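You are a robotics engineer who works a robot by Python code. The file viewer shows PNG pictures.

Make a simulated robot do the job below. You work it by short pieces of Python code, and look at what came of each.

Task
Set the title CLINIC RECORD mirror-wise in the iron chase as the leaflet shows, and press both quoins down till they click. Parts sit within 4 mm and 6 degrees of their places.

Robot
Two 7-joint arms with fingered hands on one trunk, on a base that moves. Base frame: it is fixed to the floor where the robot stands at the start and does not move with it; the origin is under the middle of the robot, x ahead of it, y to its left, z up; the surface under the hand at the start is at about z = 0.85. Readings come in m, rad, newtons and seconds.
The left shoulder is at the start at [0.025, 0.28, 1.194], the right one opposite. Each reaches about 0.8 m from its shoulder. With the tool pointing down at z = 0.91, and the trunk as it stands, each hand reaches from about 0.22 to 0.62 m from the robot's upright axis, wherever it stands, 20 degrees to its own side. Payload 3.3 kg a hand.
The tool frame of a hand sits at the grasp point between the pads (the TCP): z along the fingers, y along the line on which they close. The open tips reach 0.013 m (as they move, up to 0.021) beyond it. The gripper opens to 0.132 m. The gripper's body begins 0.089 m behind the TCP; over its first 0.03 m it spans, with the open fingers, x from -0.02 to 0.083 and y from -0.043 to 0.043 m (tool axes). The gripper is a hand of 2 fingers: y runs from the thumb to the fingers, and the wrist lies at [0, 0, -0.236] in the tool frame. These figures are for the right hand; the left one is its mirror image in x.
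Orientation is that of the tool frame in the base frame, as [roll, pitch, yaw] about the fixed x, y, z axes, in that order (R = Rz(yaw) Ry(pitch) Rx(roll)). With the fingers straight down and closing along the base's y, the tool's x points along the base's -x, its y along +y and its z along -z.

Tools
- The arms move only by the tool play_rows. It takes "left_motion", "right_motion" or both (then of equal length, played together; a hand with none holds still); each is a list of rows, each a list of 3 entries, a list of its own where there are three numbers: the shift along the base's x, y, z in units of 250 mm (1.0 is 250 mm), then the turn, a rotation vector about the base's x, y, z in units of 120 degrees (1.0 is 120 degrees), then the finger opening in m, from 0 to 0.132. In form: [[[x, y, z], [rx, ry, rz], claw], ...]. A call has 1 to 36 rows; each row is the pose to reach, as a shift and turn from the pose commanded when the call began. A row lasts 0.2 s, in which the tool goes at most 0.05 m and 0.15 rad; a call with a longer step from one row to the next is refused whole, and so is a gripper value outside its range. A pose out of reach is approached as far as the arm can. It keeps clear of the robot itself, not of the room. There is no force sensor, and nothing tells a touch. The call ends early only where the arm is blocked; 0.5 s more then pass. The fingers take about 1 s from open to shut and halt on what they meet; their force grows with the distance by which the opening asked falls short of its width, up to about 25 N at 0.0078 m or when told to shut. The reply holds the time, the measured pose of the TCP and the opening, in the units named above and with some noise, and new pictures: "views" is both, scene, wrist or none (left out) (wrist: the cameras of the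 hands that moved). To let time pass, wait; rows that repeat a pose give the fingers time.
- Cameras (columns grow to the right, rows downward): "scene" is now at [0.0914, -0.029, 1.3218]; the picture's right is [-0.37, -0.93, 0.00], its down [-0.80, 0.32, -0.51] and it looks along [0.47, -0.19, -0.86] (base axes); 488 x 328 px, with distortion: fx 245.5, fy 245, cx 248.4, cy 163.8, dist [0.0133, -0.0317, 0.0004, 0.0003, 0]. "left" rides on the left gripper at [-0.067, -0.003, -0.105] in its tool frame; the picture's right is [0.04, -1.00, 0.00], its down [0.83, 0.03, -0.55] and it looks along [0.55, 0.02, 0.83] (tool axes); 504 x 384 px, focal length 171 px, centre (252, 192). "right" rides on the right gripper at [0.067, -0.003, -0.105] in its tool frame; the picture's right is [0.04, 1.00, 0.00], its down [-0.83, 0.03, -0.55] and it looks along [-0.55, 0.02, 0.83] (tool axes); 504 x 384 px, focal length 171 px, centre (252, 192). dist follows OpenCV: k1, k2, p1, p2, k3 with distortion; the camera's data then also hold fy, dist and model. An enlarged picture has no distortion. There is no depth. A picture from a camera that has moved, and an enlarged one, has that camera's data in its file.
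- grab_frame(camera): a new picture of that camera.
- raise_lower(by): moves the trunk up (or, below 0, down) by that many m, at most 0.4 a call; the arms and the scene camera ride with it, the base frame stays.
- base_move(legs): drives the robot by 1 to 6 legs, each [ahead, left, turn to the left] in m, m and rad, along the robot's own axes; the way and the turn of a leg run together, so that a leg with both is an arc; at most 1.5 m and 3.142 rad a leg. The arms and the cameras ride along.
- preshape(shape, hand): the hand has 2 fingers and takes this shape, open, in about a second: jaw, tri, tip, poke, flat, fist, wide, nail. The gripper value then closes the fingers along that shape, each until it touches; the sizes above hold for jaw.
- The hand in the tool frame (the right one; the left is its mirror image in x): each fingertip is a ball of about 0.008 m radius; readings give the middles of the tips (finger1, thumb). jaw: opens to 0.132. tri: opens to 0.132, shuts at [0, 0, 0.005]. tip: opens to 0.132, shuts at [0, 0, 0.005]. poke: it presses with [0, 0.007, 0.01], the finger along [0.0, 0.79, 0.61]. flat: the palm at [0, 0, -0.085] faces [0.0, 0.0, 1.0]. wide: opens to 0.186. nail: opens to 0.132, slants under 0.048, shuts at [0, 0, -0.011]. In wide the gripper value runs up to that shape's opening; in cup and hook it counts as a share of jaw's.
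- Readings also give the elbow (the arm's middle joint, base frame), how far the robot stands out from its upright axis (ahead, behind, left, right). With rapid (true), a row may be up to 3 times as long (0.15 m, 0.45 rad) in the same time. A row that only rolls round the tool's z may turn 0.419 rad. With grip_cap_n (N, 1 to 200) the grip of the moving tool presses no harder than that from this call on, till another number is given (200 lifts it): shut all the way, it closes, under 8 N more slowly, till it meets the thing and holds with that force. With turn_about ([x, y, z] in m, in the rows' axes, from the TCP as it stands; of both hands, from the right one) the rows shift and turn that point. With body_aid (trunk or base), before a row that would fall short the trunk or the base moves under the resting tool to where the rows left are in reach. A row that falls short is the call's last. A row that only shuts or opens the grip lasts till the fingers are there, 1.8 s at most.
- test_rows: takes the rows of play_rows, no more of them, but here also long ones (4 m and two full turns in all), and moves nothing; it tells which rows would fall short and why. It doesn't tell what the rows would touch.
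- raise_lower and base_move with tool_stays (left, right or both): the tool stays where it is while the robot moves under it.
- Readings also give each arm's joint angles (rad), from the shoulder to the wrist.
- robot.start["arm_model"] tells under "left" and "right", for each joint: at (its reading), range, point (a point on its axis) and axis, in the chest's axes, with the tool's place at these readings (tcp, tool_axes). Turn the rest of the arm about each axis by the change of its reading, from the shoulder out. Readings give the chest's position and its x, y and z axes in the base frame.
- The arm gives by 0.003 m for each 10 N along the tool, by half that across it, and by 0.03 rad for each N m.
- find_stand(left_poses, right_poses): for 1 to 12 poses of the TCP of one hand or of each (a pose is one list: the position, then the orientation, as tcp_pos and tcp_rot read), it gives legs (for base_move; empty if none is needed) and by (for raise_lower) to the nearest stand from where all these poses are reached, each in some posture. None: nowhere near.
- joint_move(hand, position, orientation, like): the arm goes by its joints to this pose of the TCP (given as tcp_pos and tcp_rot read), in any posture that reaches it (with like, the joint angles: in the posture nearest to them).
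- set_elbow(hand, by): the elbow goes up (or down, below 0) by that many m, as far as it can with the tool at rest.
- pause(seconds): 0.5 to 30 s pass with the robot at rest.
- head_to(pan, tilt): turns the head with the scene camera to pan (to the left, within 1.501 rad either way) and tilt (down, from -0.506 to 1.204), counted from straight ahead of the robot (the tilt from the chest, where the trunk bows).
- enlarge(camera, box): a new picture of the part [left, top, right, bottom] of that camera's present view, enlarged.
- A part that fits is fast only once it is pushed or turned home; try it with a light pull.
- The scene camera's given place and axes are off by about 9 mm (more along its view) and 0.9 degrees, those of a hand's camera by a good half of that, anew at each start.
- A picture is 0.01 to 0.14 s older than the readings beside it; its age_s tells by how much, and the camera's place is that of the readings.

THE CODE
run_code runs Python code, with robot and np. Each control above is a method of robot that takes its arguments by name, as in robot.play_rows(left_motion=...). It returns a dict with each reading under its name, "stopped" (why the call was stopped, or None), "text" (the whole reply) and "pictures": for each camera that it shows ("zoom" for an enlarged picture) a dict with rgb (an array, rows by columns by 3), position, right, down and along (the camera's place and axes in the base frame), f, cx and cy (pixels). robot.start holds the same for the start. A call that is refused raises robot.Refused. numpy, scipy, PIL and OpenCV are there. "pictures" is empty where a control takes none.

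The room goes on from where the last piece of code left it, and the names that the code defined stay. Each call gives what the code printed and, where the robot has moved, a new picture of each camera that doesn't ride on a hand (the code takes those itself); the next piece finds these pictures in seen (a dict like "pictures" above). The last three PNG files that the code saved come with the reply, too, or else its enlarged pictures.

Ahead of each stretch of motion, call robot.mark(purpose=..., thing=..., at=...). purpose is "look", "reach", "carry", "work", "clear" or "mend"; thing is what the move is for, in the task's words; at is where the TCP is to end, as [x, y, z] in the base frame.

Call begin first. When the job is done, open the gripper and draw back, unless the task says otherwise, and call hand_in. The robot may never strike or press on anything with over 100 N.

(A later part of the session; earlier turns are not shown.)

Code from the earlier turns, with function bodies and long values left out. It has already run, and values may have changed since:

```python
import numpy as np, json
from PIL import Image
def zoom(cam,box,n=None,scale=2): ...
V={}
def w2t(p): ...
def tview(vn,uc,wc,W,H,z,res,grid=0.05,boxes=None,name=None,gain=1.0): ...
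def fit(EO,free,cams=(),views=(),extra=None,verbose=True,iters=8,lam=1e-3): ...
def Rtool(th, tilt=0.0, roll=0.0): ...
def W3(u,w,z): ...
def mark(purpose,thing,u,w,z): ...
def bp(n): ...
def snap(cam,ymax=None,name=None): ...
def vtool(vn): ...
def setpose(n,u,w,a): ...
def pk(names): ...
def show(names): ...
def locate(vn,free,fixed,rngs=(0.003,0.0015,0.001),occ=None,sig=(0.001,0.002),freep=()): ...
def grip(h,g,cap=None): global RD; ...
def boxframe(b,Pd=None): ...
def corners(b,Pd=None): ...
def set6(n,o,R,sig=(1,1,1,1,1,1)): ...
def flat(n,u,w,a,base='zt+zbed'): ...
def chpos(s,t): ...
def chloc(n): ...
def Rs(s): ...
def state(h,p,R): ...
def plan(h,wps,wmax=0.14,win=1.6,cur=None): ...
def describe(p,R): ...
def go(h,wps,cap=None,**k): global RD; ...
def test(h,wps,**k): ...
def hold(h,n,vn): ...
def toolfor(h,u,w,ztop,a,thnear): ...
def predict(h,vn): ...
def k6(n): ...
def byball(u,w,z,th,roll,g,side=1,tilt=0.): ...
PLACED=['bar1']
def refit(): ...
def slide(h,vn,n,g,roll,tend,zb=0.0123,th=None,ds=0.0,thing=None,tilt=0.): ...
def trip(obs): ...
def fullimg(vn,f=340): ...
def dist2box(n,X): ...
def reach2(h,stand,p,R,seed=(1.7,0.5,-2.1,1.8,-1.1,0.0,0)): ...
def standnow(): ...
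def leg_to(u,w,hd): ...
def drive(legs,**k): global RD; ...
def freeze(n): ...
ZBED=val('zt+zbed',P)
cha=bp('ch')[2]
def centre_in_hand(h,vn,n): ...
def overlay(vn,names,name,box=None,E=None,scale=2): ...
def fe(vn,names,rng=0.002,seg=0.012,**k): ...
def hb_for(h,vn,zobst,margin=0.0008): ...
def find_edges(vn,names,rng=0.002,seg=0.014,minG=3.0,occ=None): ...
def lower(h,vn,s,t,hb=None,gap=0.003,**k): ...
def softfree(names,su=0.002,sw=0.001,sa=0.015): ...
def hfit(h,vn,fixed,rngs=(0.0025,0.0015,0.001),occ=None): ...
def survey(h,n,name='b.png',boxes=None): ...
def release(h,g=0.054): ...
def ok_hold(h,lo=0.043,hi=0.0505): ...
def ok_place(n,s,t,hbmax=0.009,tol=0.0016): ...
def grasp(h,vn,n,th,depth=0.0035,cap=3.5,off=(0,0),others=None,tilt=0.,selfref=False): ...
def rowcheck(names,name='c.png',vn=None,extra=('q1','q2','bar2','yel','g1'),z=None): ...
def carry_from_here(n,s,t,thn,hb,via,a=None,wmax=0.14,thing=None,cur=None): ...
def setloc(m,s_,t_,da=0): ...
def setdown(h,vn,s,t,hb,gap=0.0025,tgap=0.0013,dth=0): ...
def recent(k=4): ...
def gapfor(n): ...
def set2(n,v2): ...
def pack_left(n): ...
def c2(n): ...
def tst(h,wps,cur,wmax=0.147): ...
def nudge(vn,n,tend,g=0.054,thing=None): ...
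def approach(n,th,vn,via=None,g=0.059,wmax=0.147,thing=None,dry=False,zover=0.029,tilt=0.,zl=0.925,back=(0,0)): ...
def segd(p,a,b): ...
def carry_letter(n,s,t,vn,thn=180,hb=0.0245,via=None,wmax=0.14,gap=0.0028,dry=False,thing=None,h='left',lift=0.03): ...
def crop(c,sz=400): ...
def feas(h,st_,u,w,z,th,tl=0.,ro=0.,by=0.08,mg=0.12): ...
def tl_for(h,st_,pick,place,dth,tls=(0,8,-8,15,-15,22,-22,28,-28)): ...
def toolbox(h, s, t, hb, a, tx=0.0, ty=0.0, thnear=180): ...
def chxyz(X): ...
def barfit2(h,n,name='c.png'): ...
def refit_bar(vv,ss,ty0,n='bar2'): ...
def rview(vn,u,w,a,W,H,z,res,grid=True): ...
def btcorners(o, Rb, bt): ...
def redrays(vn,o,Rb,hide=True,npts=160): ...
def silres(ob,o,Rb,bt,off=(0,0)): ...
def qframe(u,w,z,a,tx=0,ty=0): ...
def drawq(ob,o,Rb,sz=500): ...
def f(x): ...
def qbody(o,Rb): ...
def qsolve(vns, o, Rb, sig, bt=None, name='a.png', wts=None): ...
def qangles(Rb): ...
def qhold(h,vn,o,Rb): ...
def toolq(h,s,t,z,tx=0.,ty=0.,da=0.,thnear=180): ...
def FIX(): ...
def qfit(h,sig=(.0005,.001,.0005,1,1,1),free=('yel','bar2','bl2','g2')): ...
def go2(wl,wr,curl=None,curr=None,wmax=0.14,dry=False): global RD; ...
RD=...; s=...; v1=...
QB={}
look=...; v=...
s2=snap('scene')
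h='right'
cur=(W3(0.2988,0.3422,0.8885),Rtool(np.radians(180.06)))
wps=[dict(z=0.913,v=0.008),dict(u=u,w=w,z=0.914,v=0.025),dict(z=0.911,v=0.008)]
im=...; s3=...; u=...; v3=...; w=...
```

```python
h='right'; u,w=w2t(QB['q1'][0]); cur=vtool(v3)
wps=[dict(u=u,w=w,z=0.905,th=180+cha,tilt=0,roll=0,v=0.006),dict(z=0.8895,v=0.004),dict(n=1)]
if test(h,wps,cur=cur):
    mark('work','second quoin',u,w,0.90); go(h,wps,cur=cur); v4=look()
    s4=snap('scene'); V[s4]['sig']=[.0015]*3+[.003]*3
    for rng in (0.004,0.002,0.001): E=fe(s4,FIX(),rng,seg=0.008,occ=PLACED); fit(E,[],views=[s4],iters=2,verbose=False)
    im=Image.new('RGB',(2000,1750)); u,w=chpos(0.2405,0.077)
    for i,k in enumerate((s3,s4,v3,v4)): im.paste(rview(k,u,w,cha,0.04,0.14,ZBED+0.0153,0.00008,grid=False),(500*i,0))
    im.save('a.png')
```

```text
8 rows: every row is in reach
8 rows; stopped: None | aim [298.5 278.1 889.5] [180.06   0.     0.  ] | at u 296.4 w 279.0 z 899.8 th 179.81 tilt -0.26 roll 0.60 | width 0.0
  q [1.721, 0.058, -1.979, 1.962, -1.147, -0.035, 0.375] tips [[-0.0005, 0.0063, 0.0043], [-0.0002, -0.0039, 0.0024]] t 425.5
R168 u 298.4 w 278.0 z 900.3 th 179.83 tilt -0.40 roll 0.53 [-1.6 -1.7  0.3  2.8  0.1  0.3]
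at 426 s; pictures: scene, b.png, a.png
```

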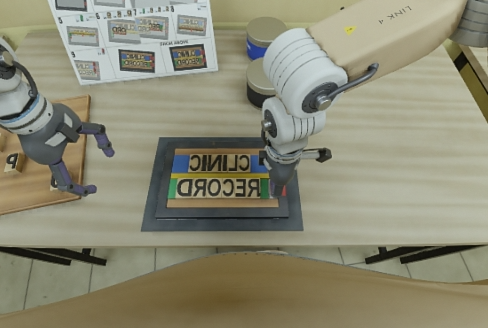

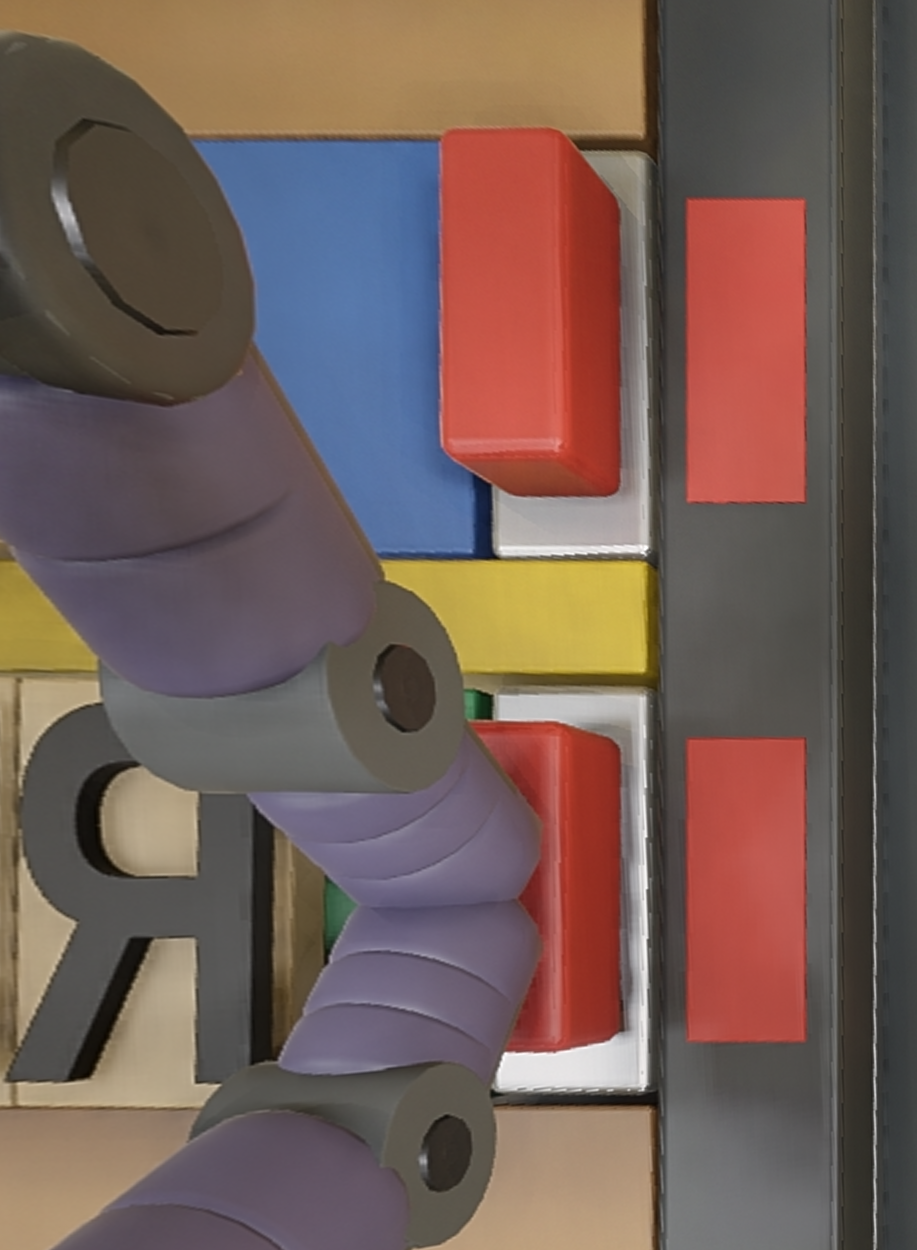

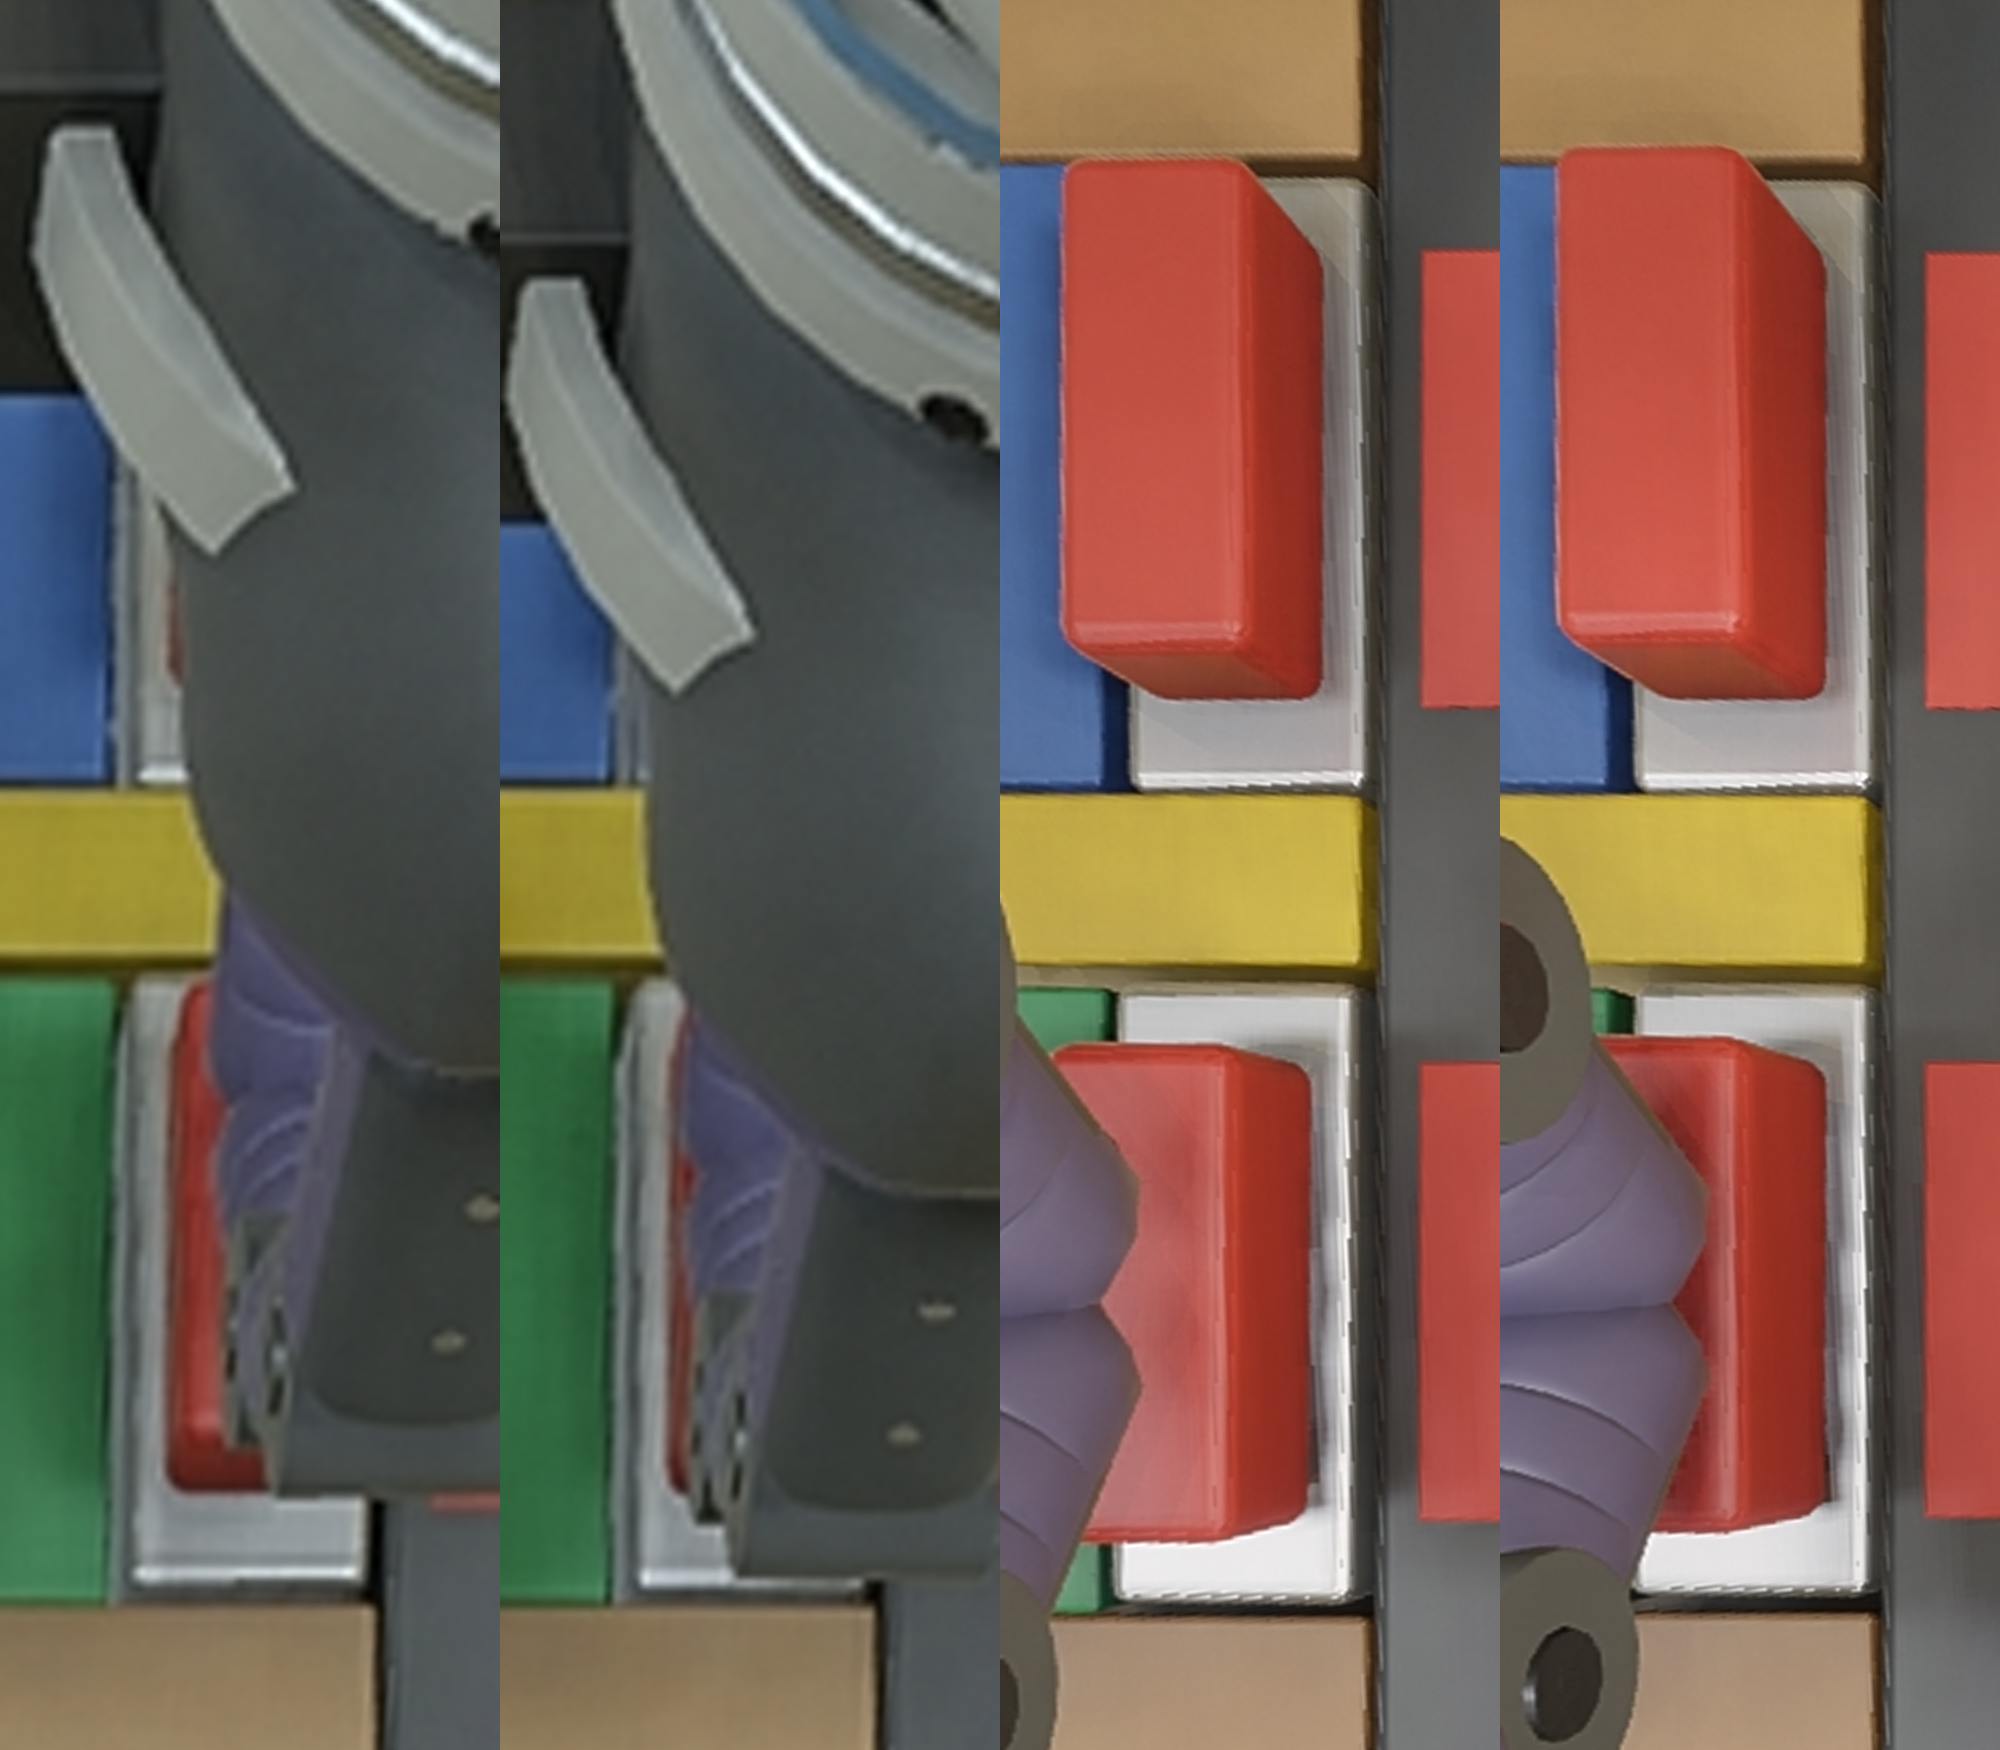

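```python
h='right'; u,w=chpos(0.2412,0.1098)
cur=(W3(0.2985,0.2781,0.8895),Rtool(np.radians(180.06)))
def cmp(ks,name='a.png'):
    im=Image.new('RGB',(500*len(ks),1750)); u,w=chpos(0.2405,0.077)
    for i,k in enumerate(ks): im.paste(rview(k,u,w,cha,0.04,0.14,ZBED+0.0153,0.00008,grid=False),(500*i,0))
    im.save(name)
wps=[dict(z=0.909,v=0.008),dict(u=u,w=w,z=0.910,g=0.044,n=2.5),dict(z=0.8885,v=0.007)]
if test(h,wps,cur=cur):
    mark('reach','second quoin',u,w,0.8885); go(h,wps,cur=cur); v5=look()
    st=state(h,*vtool(v5))
    if abs(st[0]-u)<0.003 and abs(st[1]-w)<0.003 and abs(st[2]-0.8885)<0.0025:
        mark('work','second quoin',u,w,0.892); grip(h,0.0,cap=2.5); v6=look()
        go(h,[dict(z=state(h,*vtool(v6))[2]+0.004,v=0.002),dict(n=1)],cur=vtool(v6)); v7=look(); cmp((v4,v5,v6,v7))
```

```text
10 rows: every row is in reach
10 rows; stopped: None | aim [299.1 278.6 888.5] [180.06   0.     0.  ] | at u 300.1 w 278.6 z 886.5 th 179.82 tilt -0.27 roll 0.34 | width 0.0437
  q [1.688, 0.058, -1.995, 1.948, -1.138, -0.063, 0.361] tips [[0.0005, 0.0294, 0.005], [-0.0001, -0.0296, 0.0054]] t 428.7
R170 u 299.1 w 278.2 z 888.5 th 179.84 tilt -0.25 roll 0.04 [0.6 0.8 2.  1.9 5.  0.5]
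grip 0.0 -> 0.0338 [[0.0002, 0.0255, 0.0046], [0.0003, -0.0251, 0.0048]] dt 1.2 None | u 299.6 w 279.3 z 886.4 th 179.75 tilt -0.27 roll 0.46
R171 u 299.0 w 278.2 z 888.3 th 179.74 tilt -0.26 roll 0.17 [-0.2  0.8  2.   2.   4.7 -0.2]
5 rows; stopped: None | aim [299.  278.2 892.3] [ 1.7974e+02 -2.6000e-01  1.7000e-01] | at u 299.5 w 279.5 z 889.7 th 179.82 tilt -0.32 roll 0.42 | width 0.0332
  q [1.693, 0.058, -1.991, 1.953, -1.141, -0.059, 0.365] tips [[0.0002, 0.0255, 0.0046], [0.0003, -0.0251, 0.0048]] t 431.0
R172 u 299.0 w 278.3 z 890.4 th 179.72 tilt -0.29 roll 0.21 [-0.6  0.9  0.8  1.   3.6 -1.7]
at 431 s; pictures: scene, b.png, a.png
```

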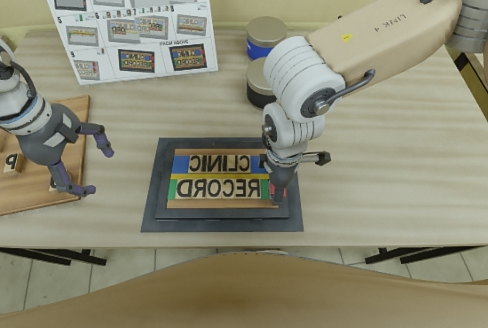

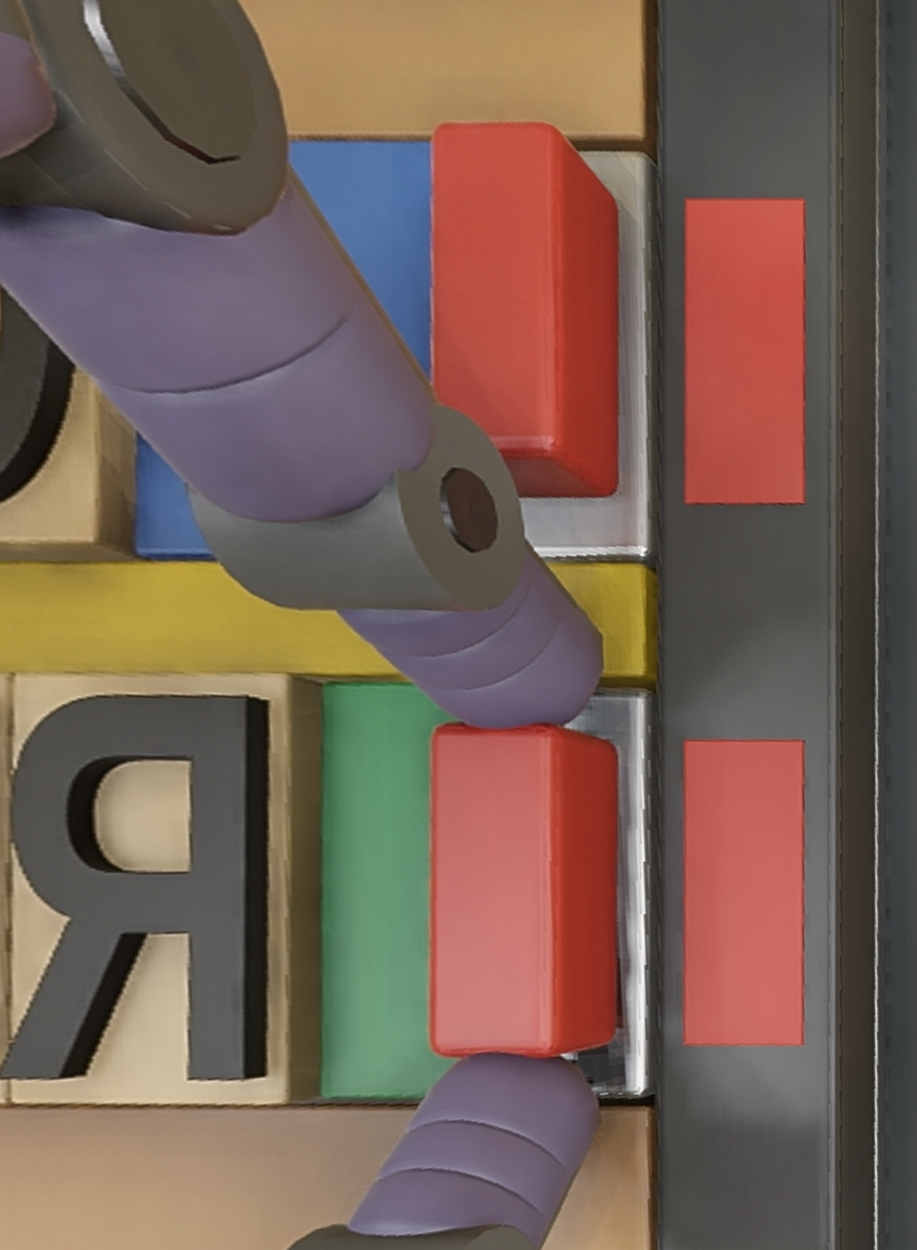

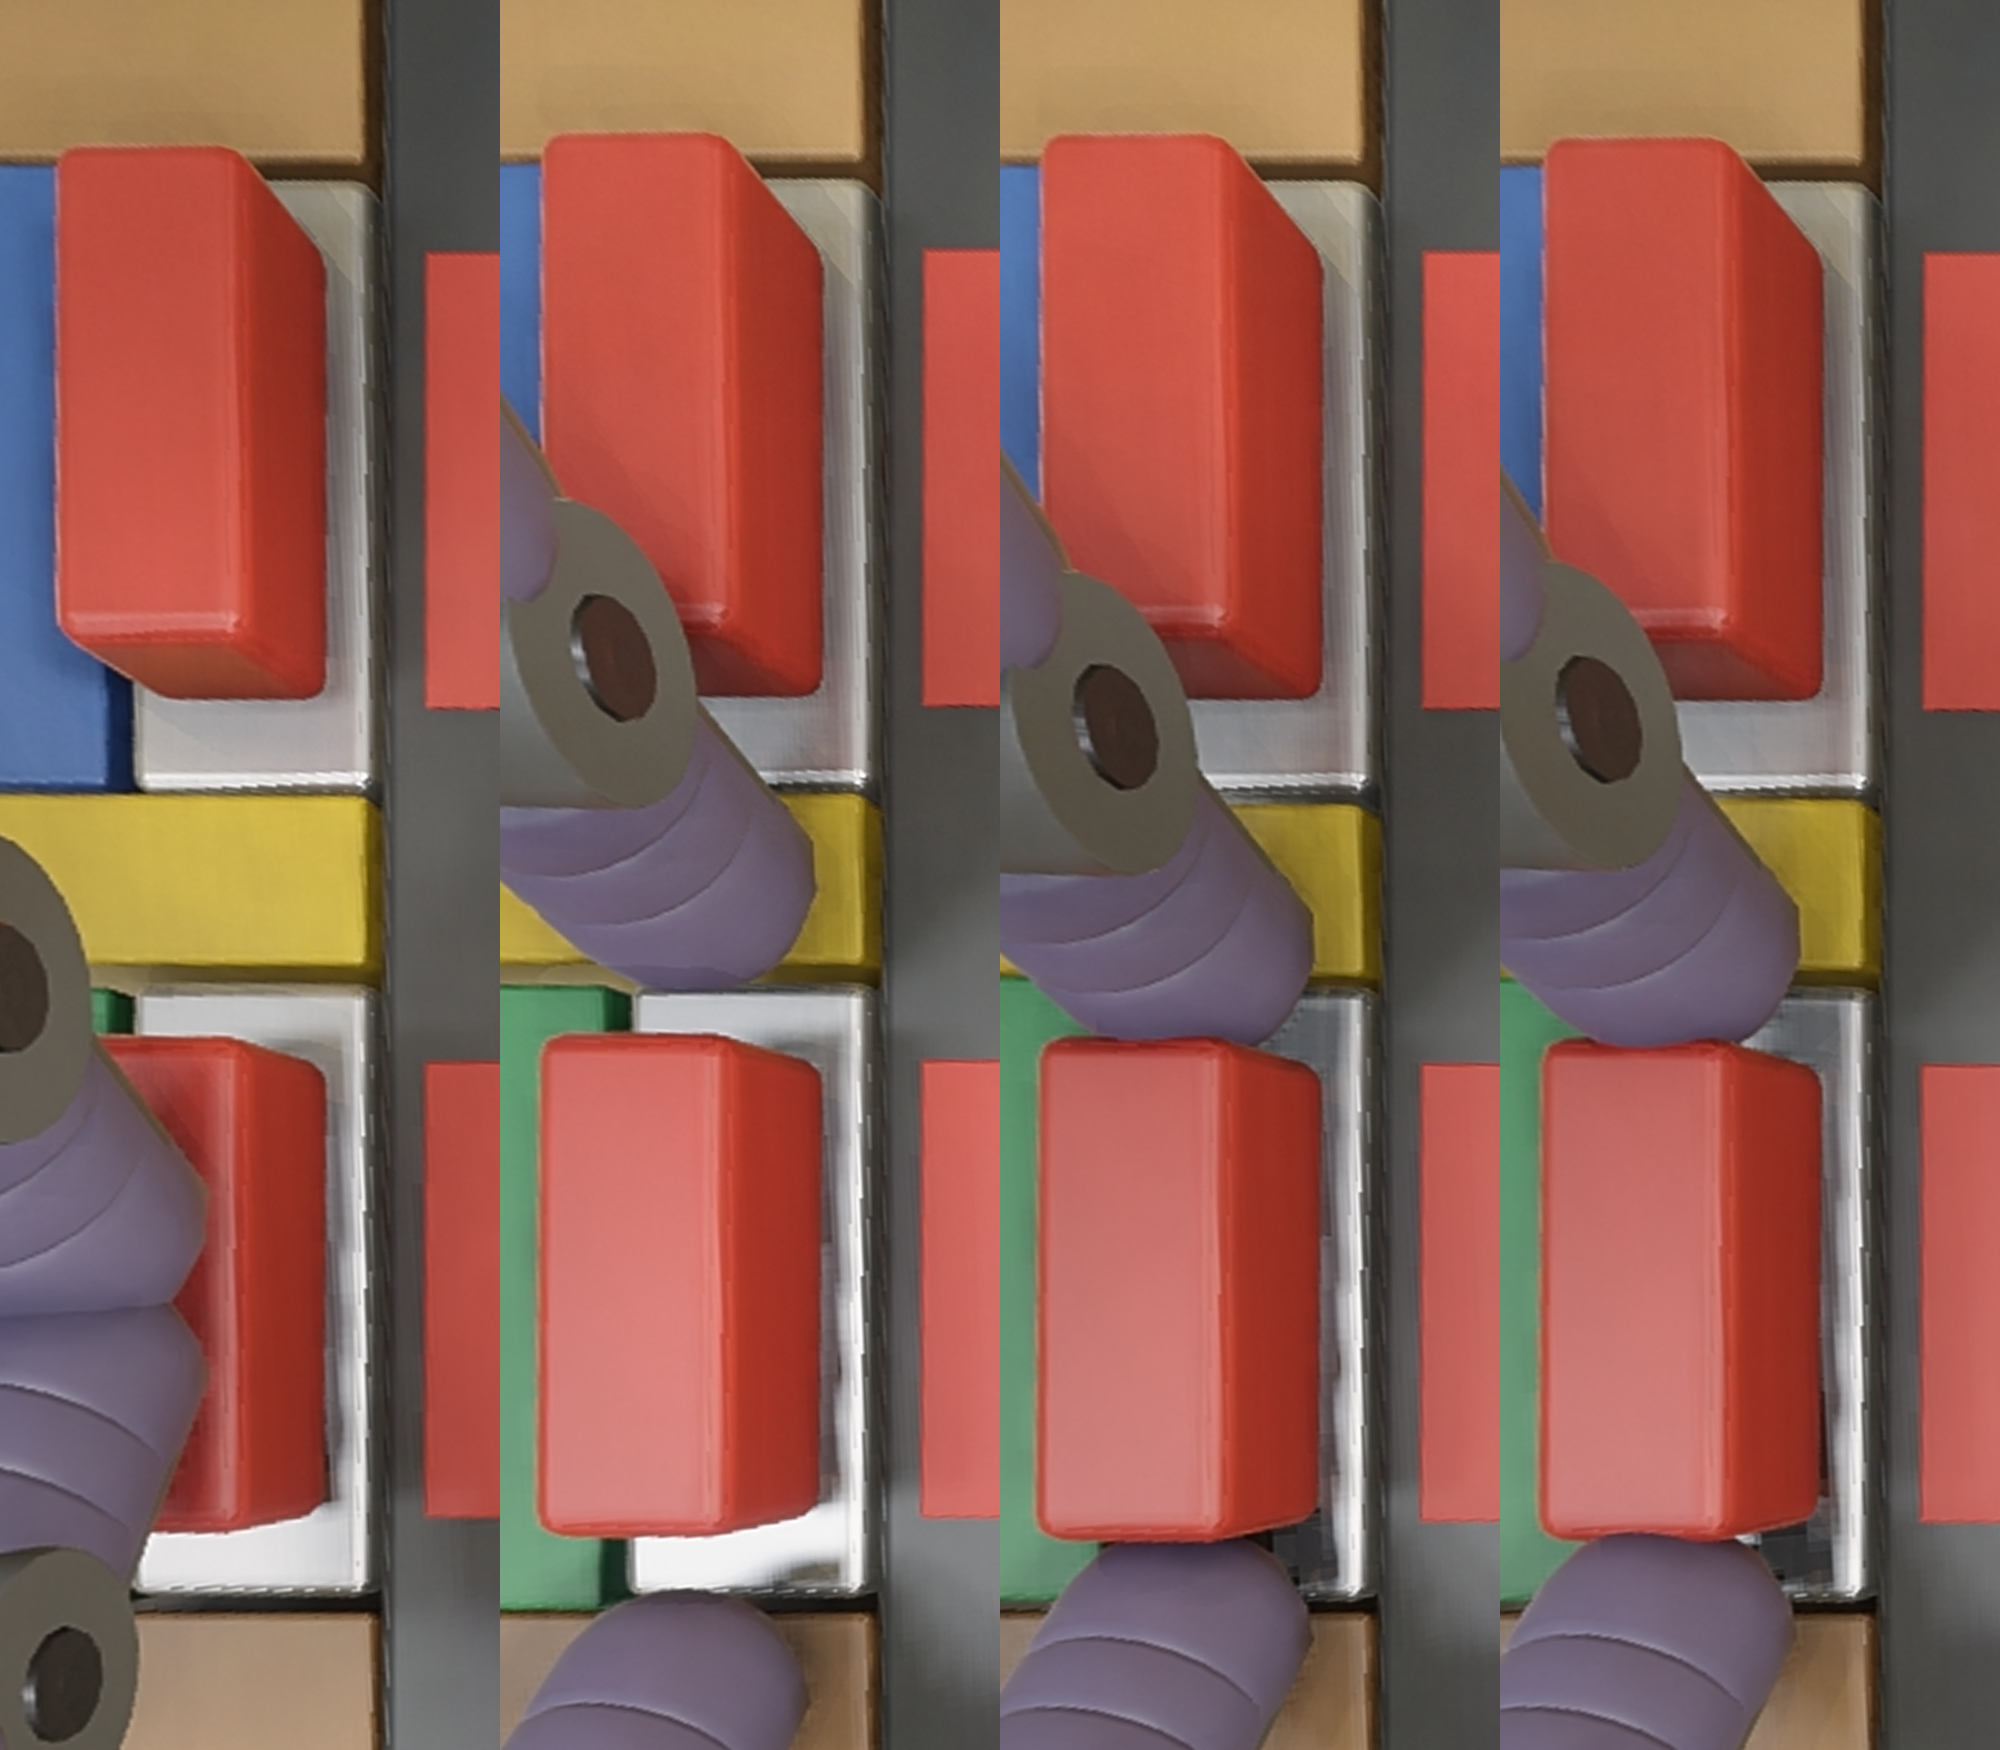

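```python
h='right'; u,w=chpos(0.2412,0.0455)
grip(h,0.044); cur=(W3(0.299,0.2782,0.8918),Rtool(np.radians(179.74),np.radians(-0.26),np.radians(0.17)))
wps=[dict(z=0.911,v=0.011),dict(u=u,w=w,z=0.912,th=180+cha,tilt=0,roll=0,v=0.025),dict(z=0.908,v=0.008,n=0.8),dict(z=0.8893,v=0.007)]
if test(h,wps,cur=cur):
    mark('reach','first quoin',u,w,0.889); go(h,wps,cur=cur); v8=look()
    st=state(h,*vtool(v8))
    if abs(st[0]-u)<0.003 and abs(st[1]-w)<0.003 and abs(st[2]-0.8888)<0.002:
        mark('work','first quoin',u,w,0.893); grip(h,0.0,cap=2.5); v9=look()
        go(h,[dict(z=state(h,*vtool(v9))[2]+0.004,v=0.002),dict(n=1)],cur=vtool(v9)); v10=look(); cmp((v7,v8,v9,v10))
```

```text
grip 0.044 -> 0.042 [[0.0001, 0.0284, 0.005], [-0.0004, -0.0299, 0.0047]] dt 1.0 None | u 298.5 w 280.7 z 891.3 th 179.77 tilt -0.31 roll 0.42
10 rows: every row is in reach
10 rows; stopped: None | aim [299.  342.9 889.3] [180.06   0.     0.  ] | at u 298.9 w 345.0 z 888.3 th 180.38 tilt -0.19 roll 0.14 | width 0.0422
  q [1.717, 0.072, -2.035, 1.695, -1.1, 0.072, 0.105] tips [[0.0001, 0.0284, 0.005], [-0.0004, -0.0299, 0.0047]] t 434.3
R173 u 299.6 w 342.6 z 889.4 th 180.31 tilt 0.25 roll 0.97 [ -3.7   1.8   1.6 -12.9 -10.1  -1.2]
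grip 0.0 -> 0.0324 [[-0.0003, 0.025, 0.0055], [0.0003, -0.0255, 0.0056]] dt 0.9 None | u 298.7 w 344.9 z 888.6 th 180.39 tilt -0.23 roll 0.14
R174 u 299.5 w 342.6 z 889.6 th 180.32 tilt 0.22 roll 0.96 [ -3.7   1.7   1.5 -13.  -10.   -1.2]
5 rows; stopped: None | aim [299.5 342.6 893.6] [180.32   0.22   0.96] | at u 299.6 w 344.7 z 890.1 th 180.32 tilt -0.18 roll 0.23 | width 0.0315
  q [1.724, 0.073, -2.03, 1.7, -1.105, 0.075, 0.108] tips [[-0.0003, 0.025, 0.0055], [0.0003, -0.0255, 0.0056]] t 436.3
R175 u 299.4 w 342.8 z 892.5 th 180.34 tilt 0.20 roll 1.01 [ -2.7   2.3   2.9 -11.6  -9.9   0.2]
at 436 s; pictures: scene, b.png, a.png
```

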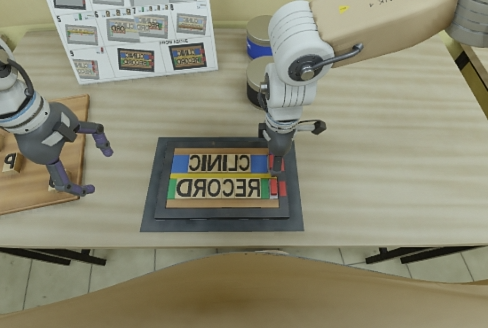

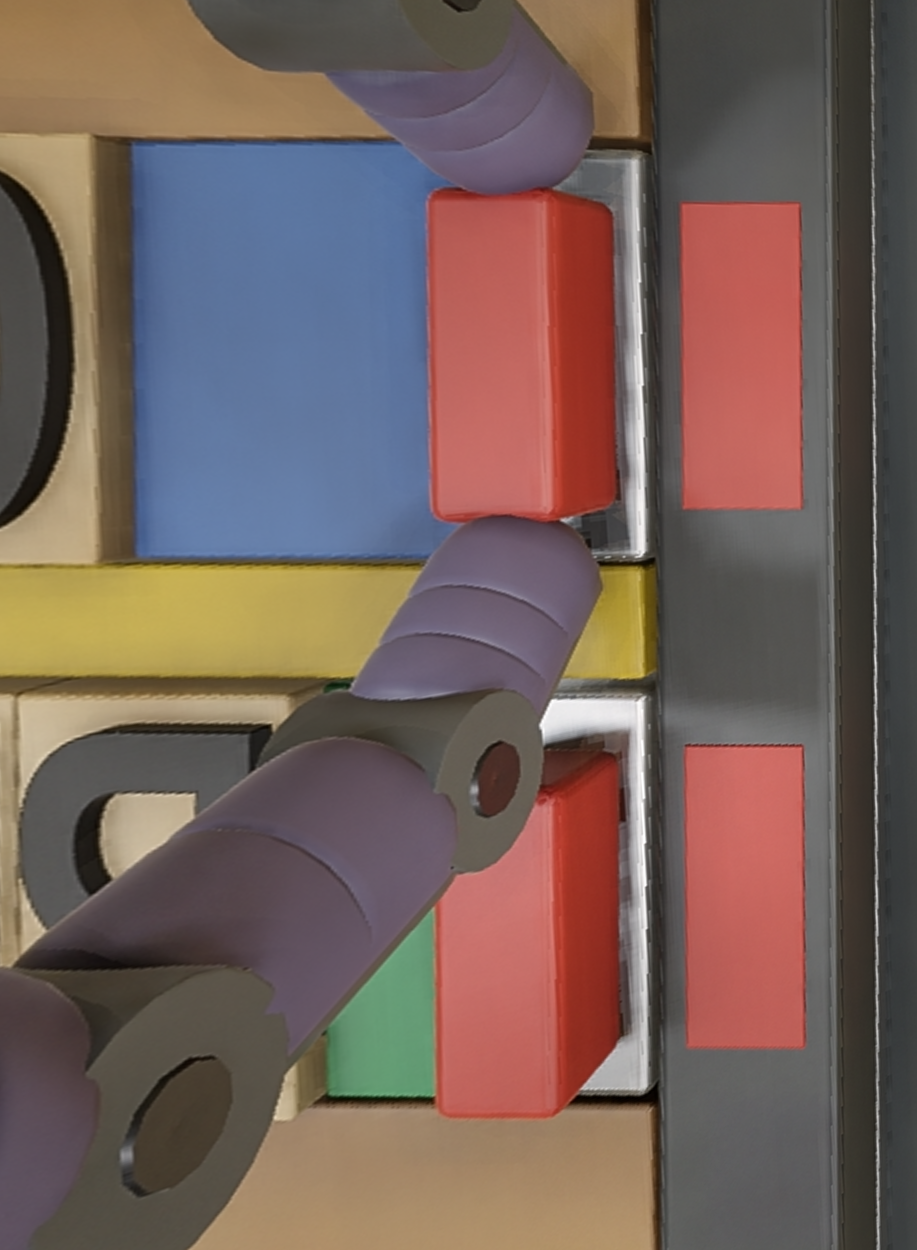

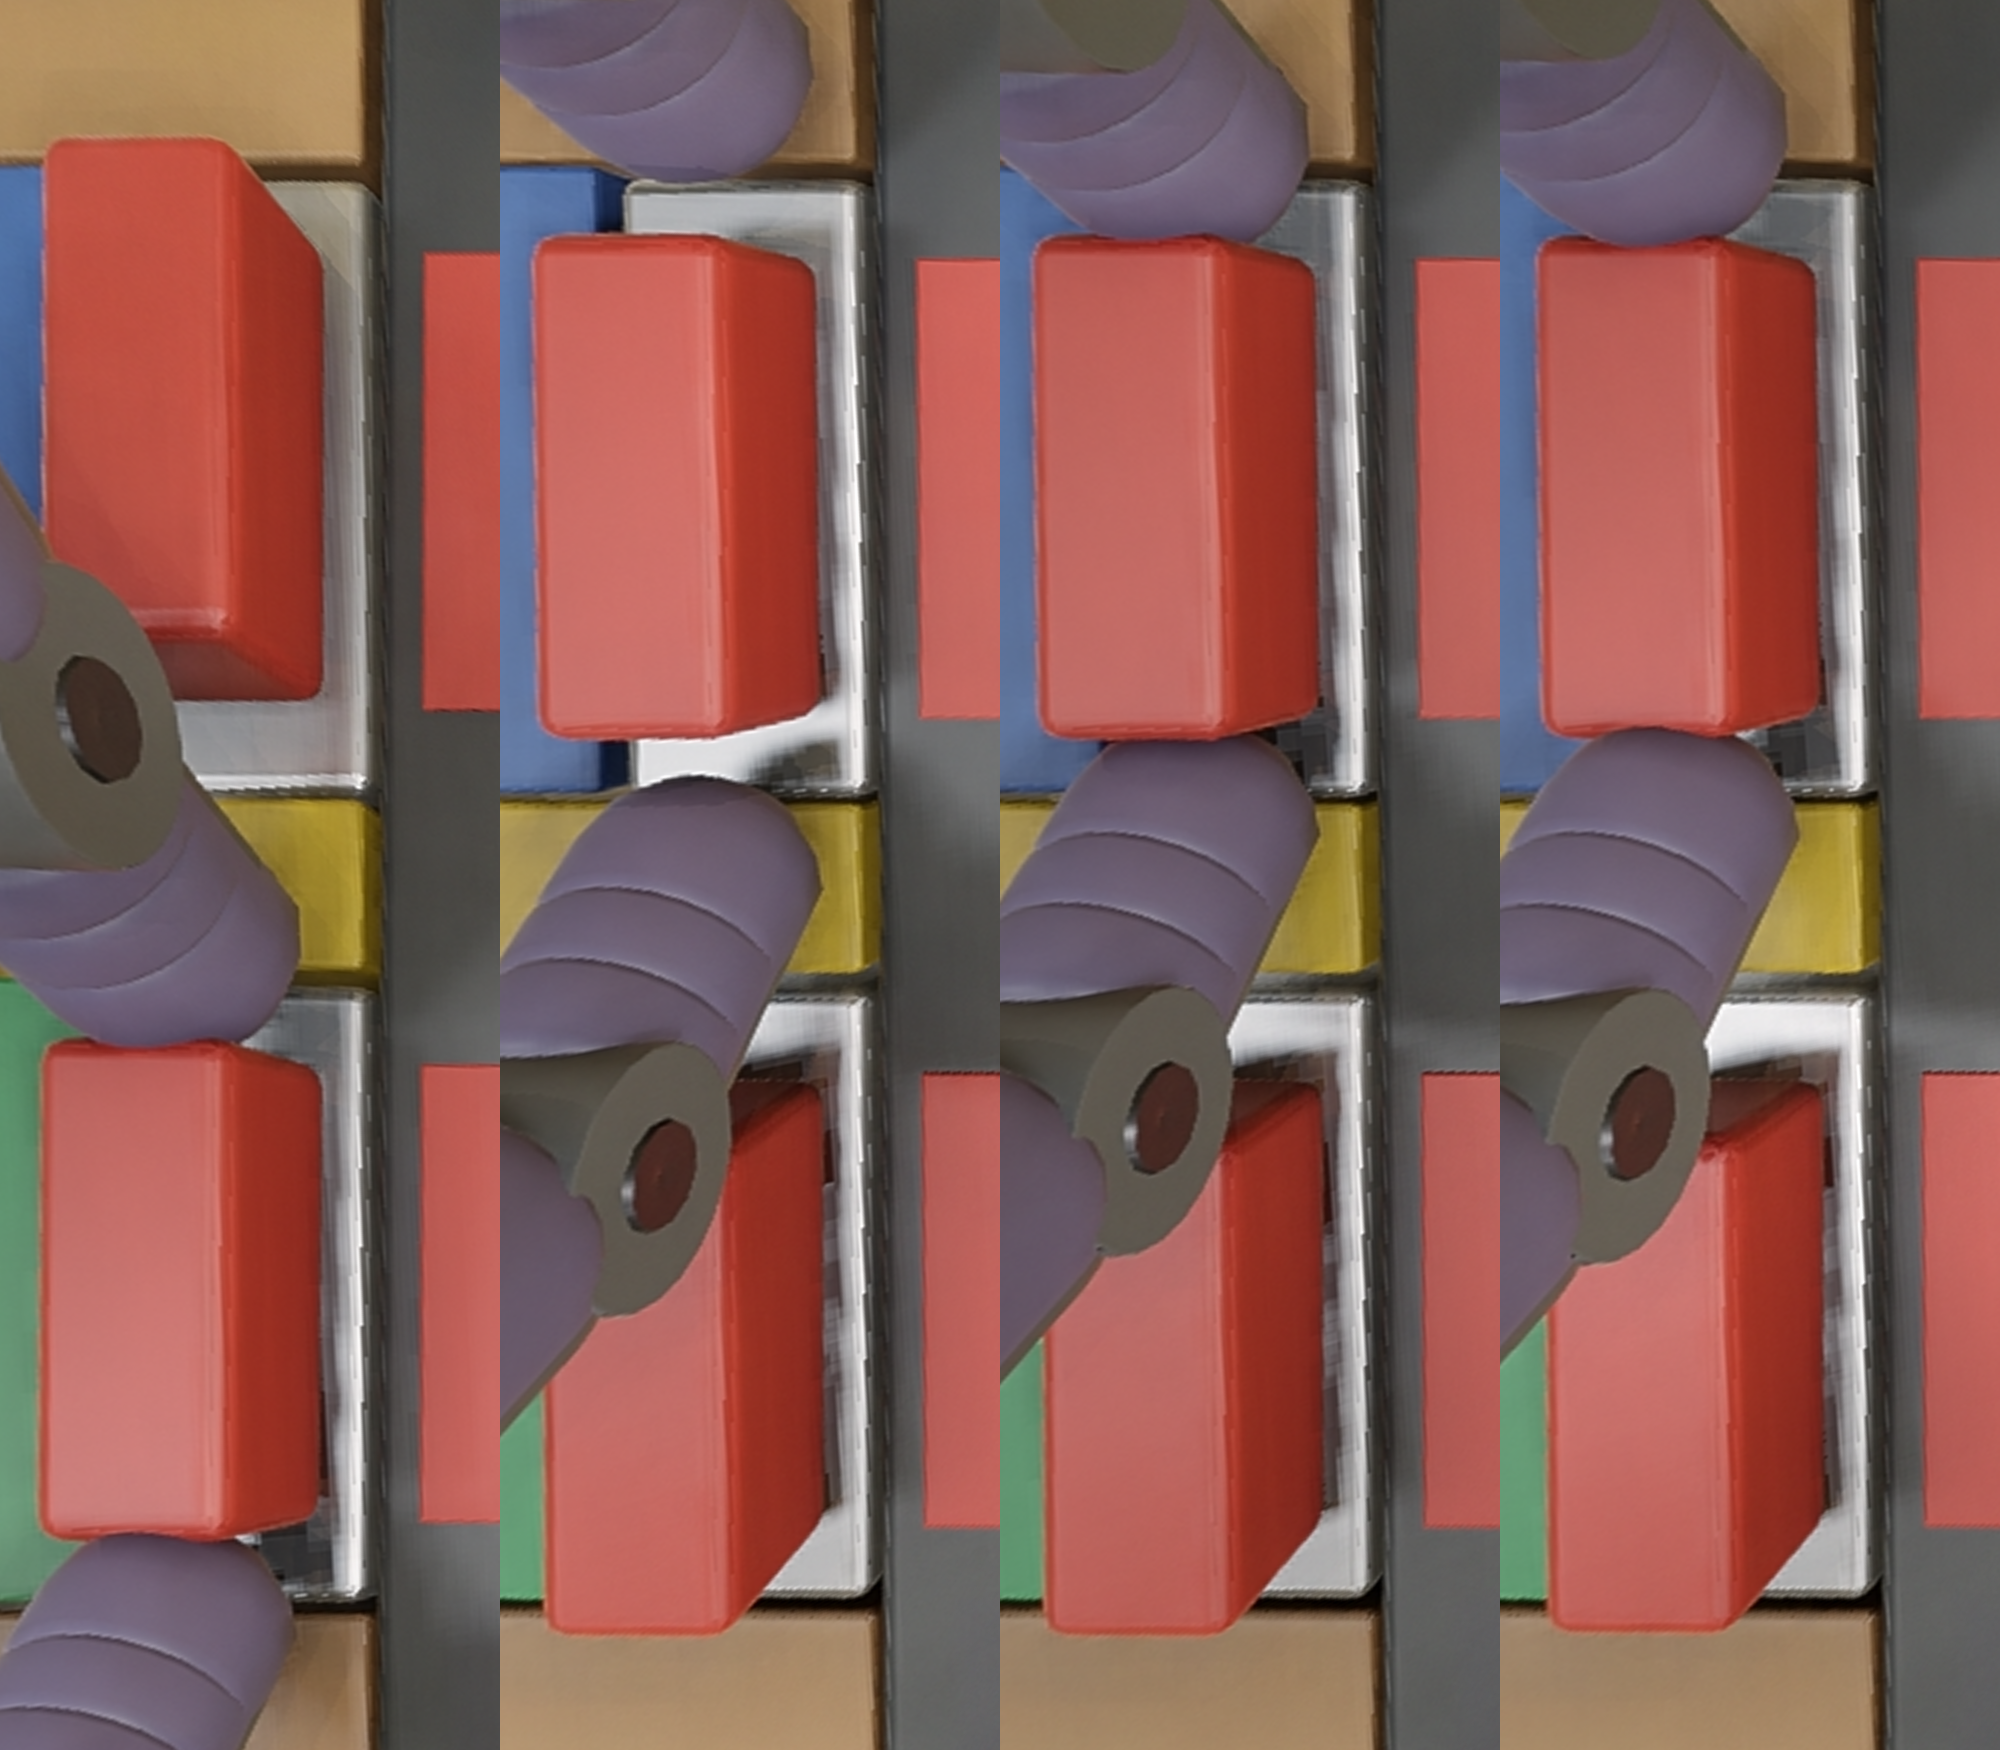

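```python
import inspect
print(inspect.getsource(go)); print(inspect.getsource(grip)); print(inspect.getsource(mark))
mark('clear','first quoin',0.47,0.31,0.99)
grip('right',0.044)
r=go('right',[dict(z=0.925,v=0.012),dict(u=0.47,w=0.31,z=0.99,g=0.07,v=0.03)])
```

```text
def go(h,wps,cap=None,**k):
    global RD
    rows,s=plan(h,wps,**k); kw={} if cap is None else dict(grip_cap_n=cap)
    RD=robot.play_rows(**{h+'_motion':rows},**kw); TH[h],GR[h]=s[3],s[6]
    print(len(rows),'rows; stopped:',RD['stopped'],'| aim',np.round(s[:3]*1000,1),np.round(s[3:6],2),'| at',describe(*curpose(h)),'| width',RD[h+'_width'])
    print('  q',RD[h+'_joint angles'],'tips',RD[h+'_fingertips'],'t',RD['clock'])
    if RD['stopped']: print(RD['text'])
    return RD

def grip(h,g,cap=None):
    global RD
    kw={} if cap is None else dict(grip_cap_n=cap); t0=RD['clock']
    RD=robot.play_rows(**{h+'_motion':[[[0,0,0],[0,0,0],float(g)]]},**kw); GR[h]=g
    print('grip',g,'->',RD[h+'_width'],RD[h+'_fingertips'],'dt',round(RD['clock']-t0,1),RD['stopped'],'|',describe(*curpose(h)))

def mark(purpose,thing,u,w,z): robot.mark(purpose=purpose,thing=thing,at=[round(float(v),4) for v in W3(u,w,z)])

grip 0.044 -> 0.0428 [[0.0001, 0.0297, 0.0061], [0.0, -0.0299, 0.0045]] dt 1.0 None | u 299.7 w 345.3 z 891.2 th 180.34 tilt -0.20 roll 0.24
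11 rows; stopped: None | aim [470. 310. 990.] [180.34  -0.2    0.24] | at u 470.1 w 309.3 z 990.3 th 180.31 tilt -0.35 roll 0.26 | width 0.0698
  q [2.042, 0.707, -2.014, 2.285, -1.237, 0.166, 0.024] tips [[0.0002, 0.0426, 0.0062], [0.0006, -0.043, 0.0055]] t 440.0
at 440 s; pictures: scene
```

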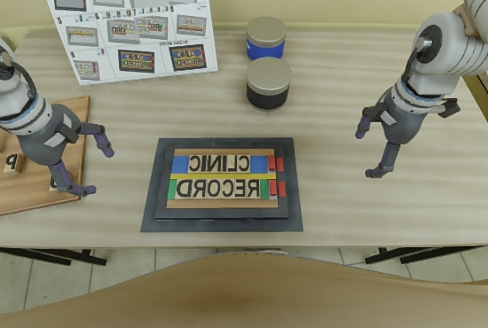

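```python
rowcheck(['bar1','bl1','Cc','Ib','N','Ia','L','Cb','bl2','yel','g1','D','Rb','O','Ca','E','Ra','g2','bar2'],name='c.png',extra=())
from PIL import Image
z=robot.enlarge(camera='scene',box=[140,125,310,240])['pictures']['zoom']['rgb']; Image.fromarray(z).save('d.png')
z=robot.enlarge(camera='scene',box=[95,0,225,87])['pictures']['zoom']['rgb']; Image.fromarray(z).save('e.png')
```

```text
S176 med 0.32 {'bar1': [124.8, 10.2, -89.9], 'bl1': [20.4, 44.9, -0.0], 'Cc': [55.5, 45.4, 0.1], 'Ib': [77.6, 45.4, -0.9], 'N': [102.5, 45.3, -0.4], 'Ia': [127.8, 45.3, -0.2], 'L': [147.2, 45.5, -0.3], 'Cb': [174.1, 45.4, -0.2], 'bl2': [209.6, 45.2, -0.4], 'yel': [124.9, 76.8, 89.9], 'g1': [9.5, 109.0, 0.2], 'D': [37.9, 109.7, 0.2], 'Rb': [72.9, 109.6, 0.0], 'O': [105.8, 109.7, -0.3], 'Ca': [137.7, 109.8, -0.4], 'E': [166.1, 109.8, -0.4], 'Ra': [195.1, 109.9, -0.2], 'g2': [220.3, 110.1, -0.7], 'bar2': [125.6, 144.6, 89.9]}
at 440 s; pictures: c.png, d.png, e.png
```

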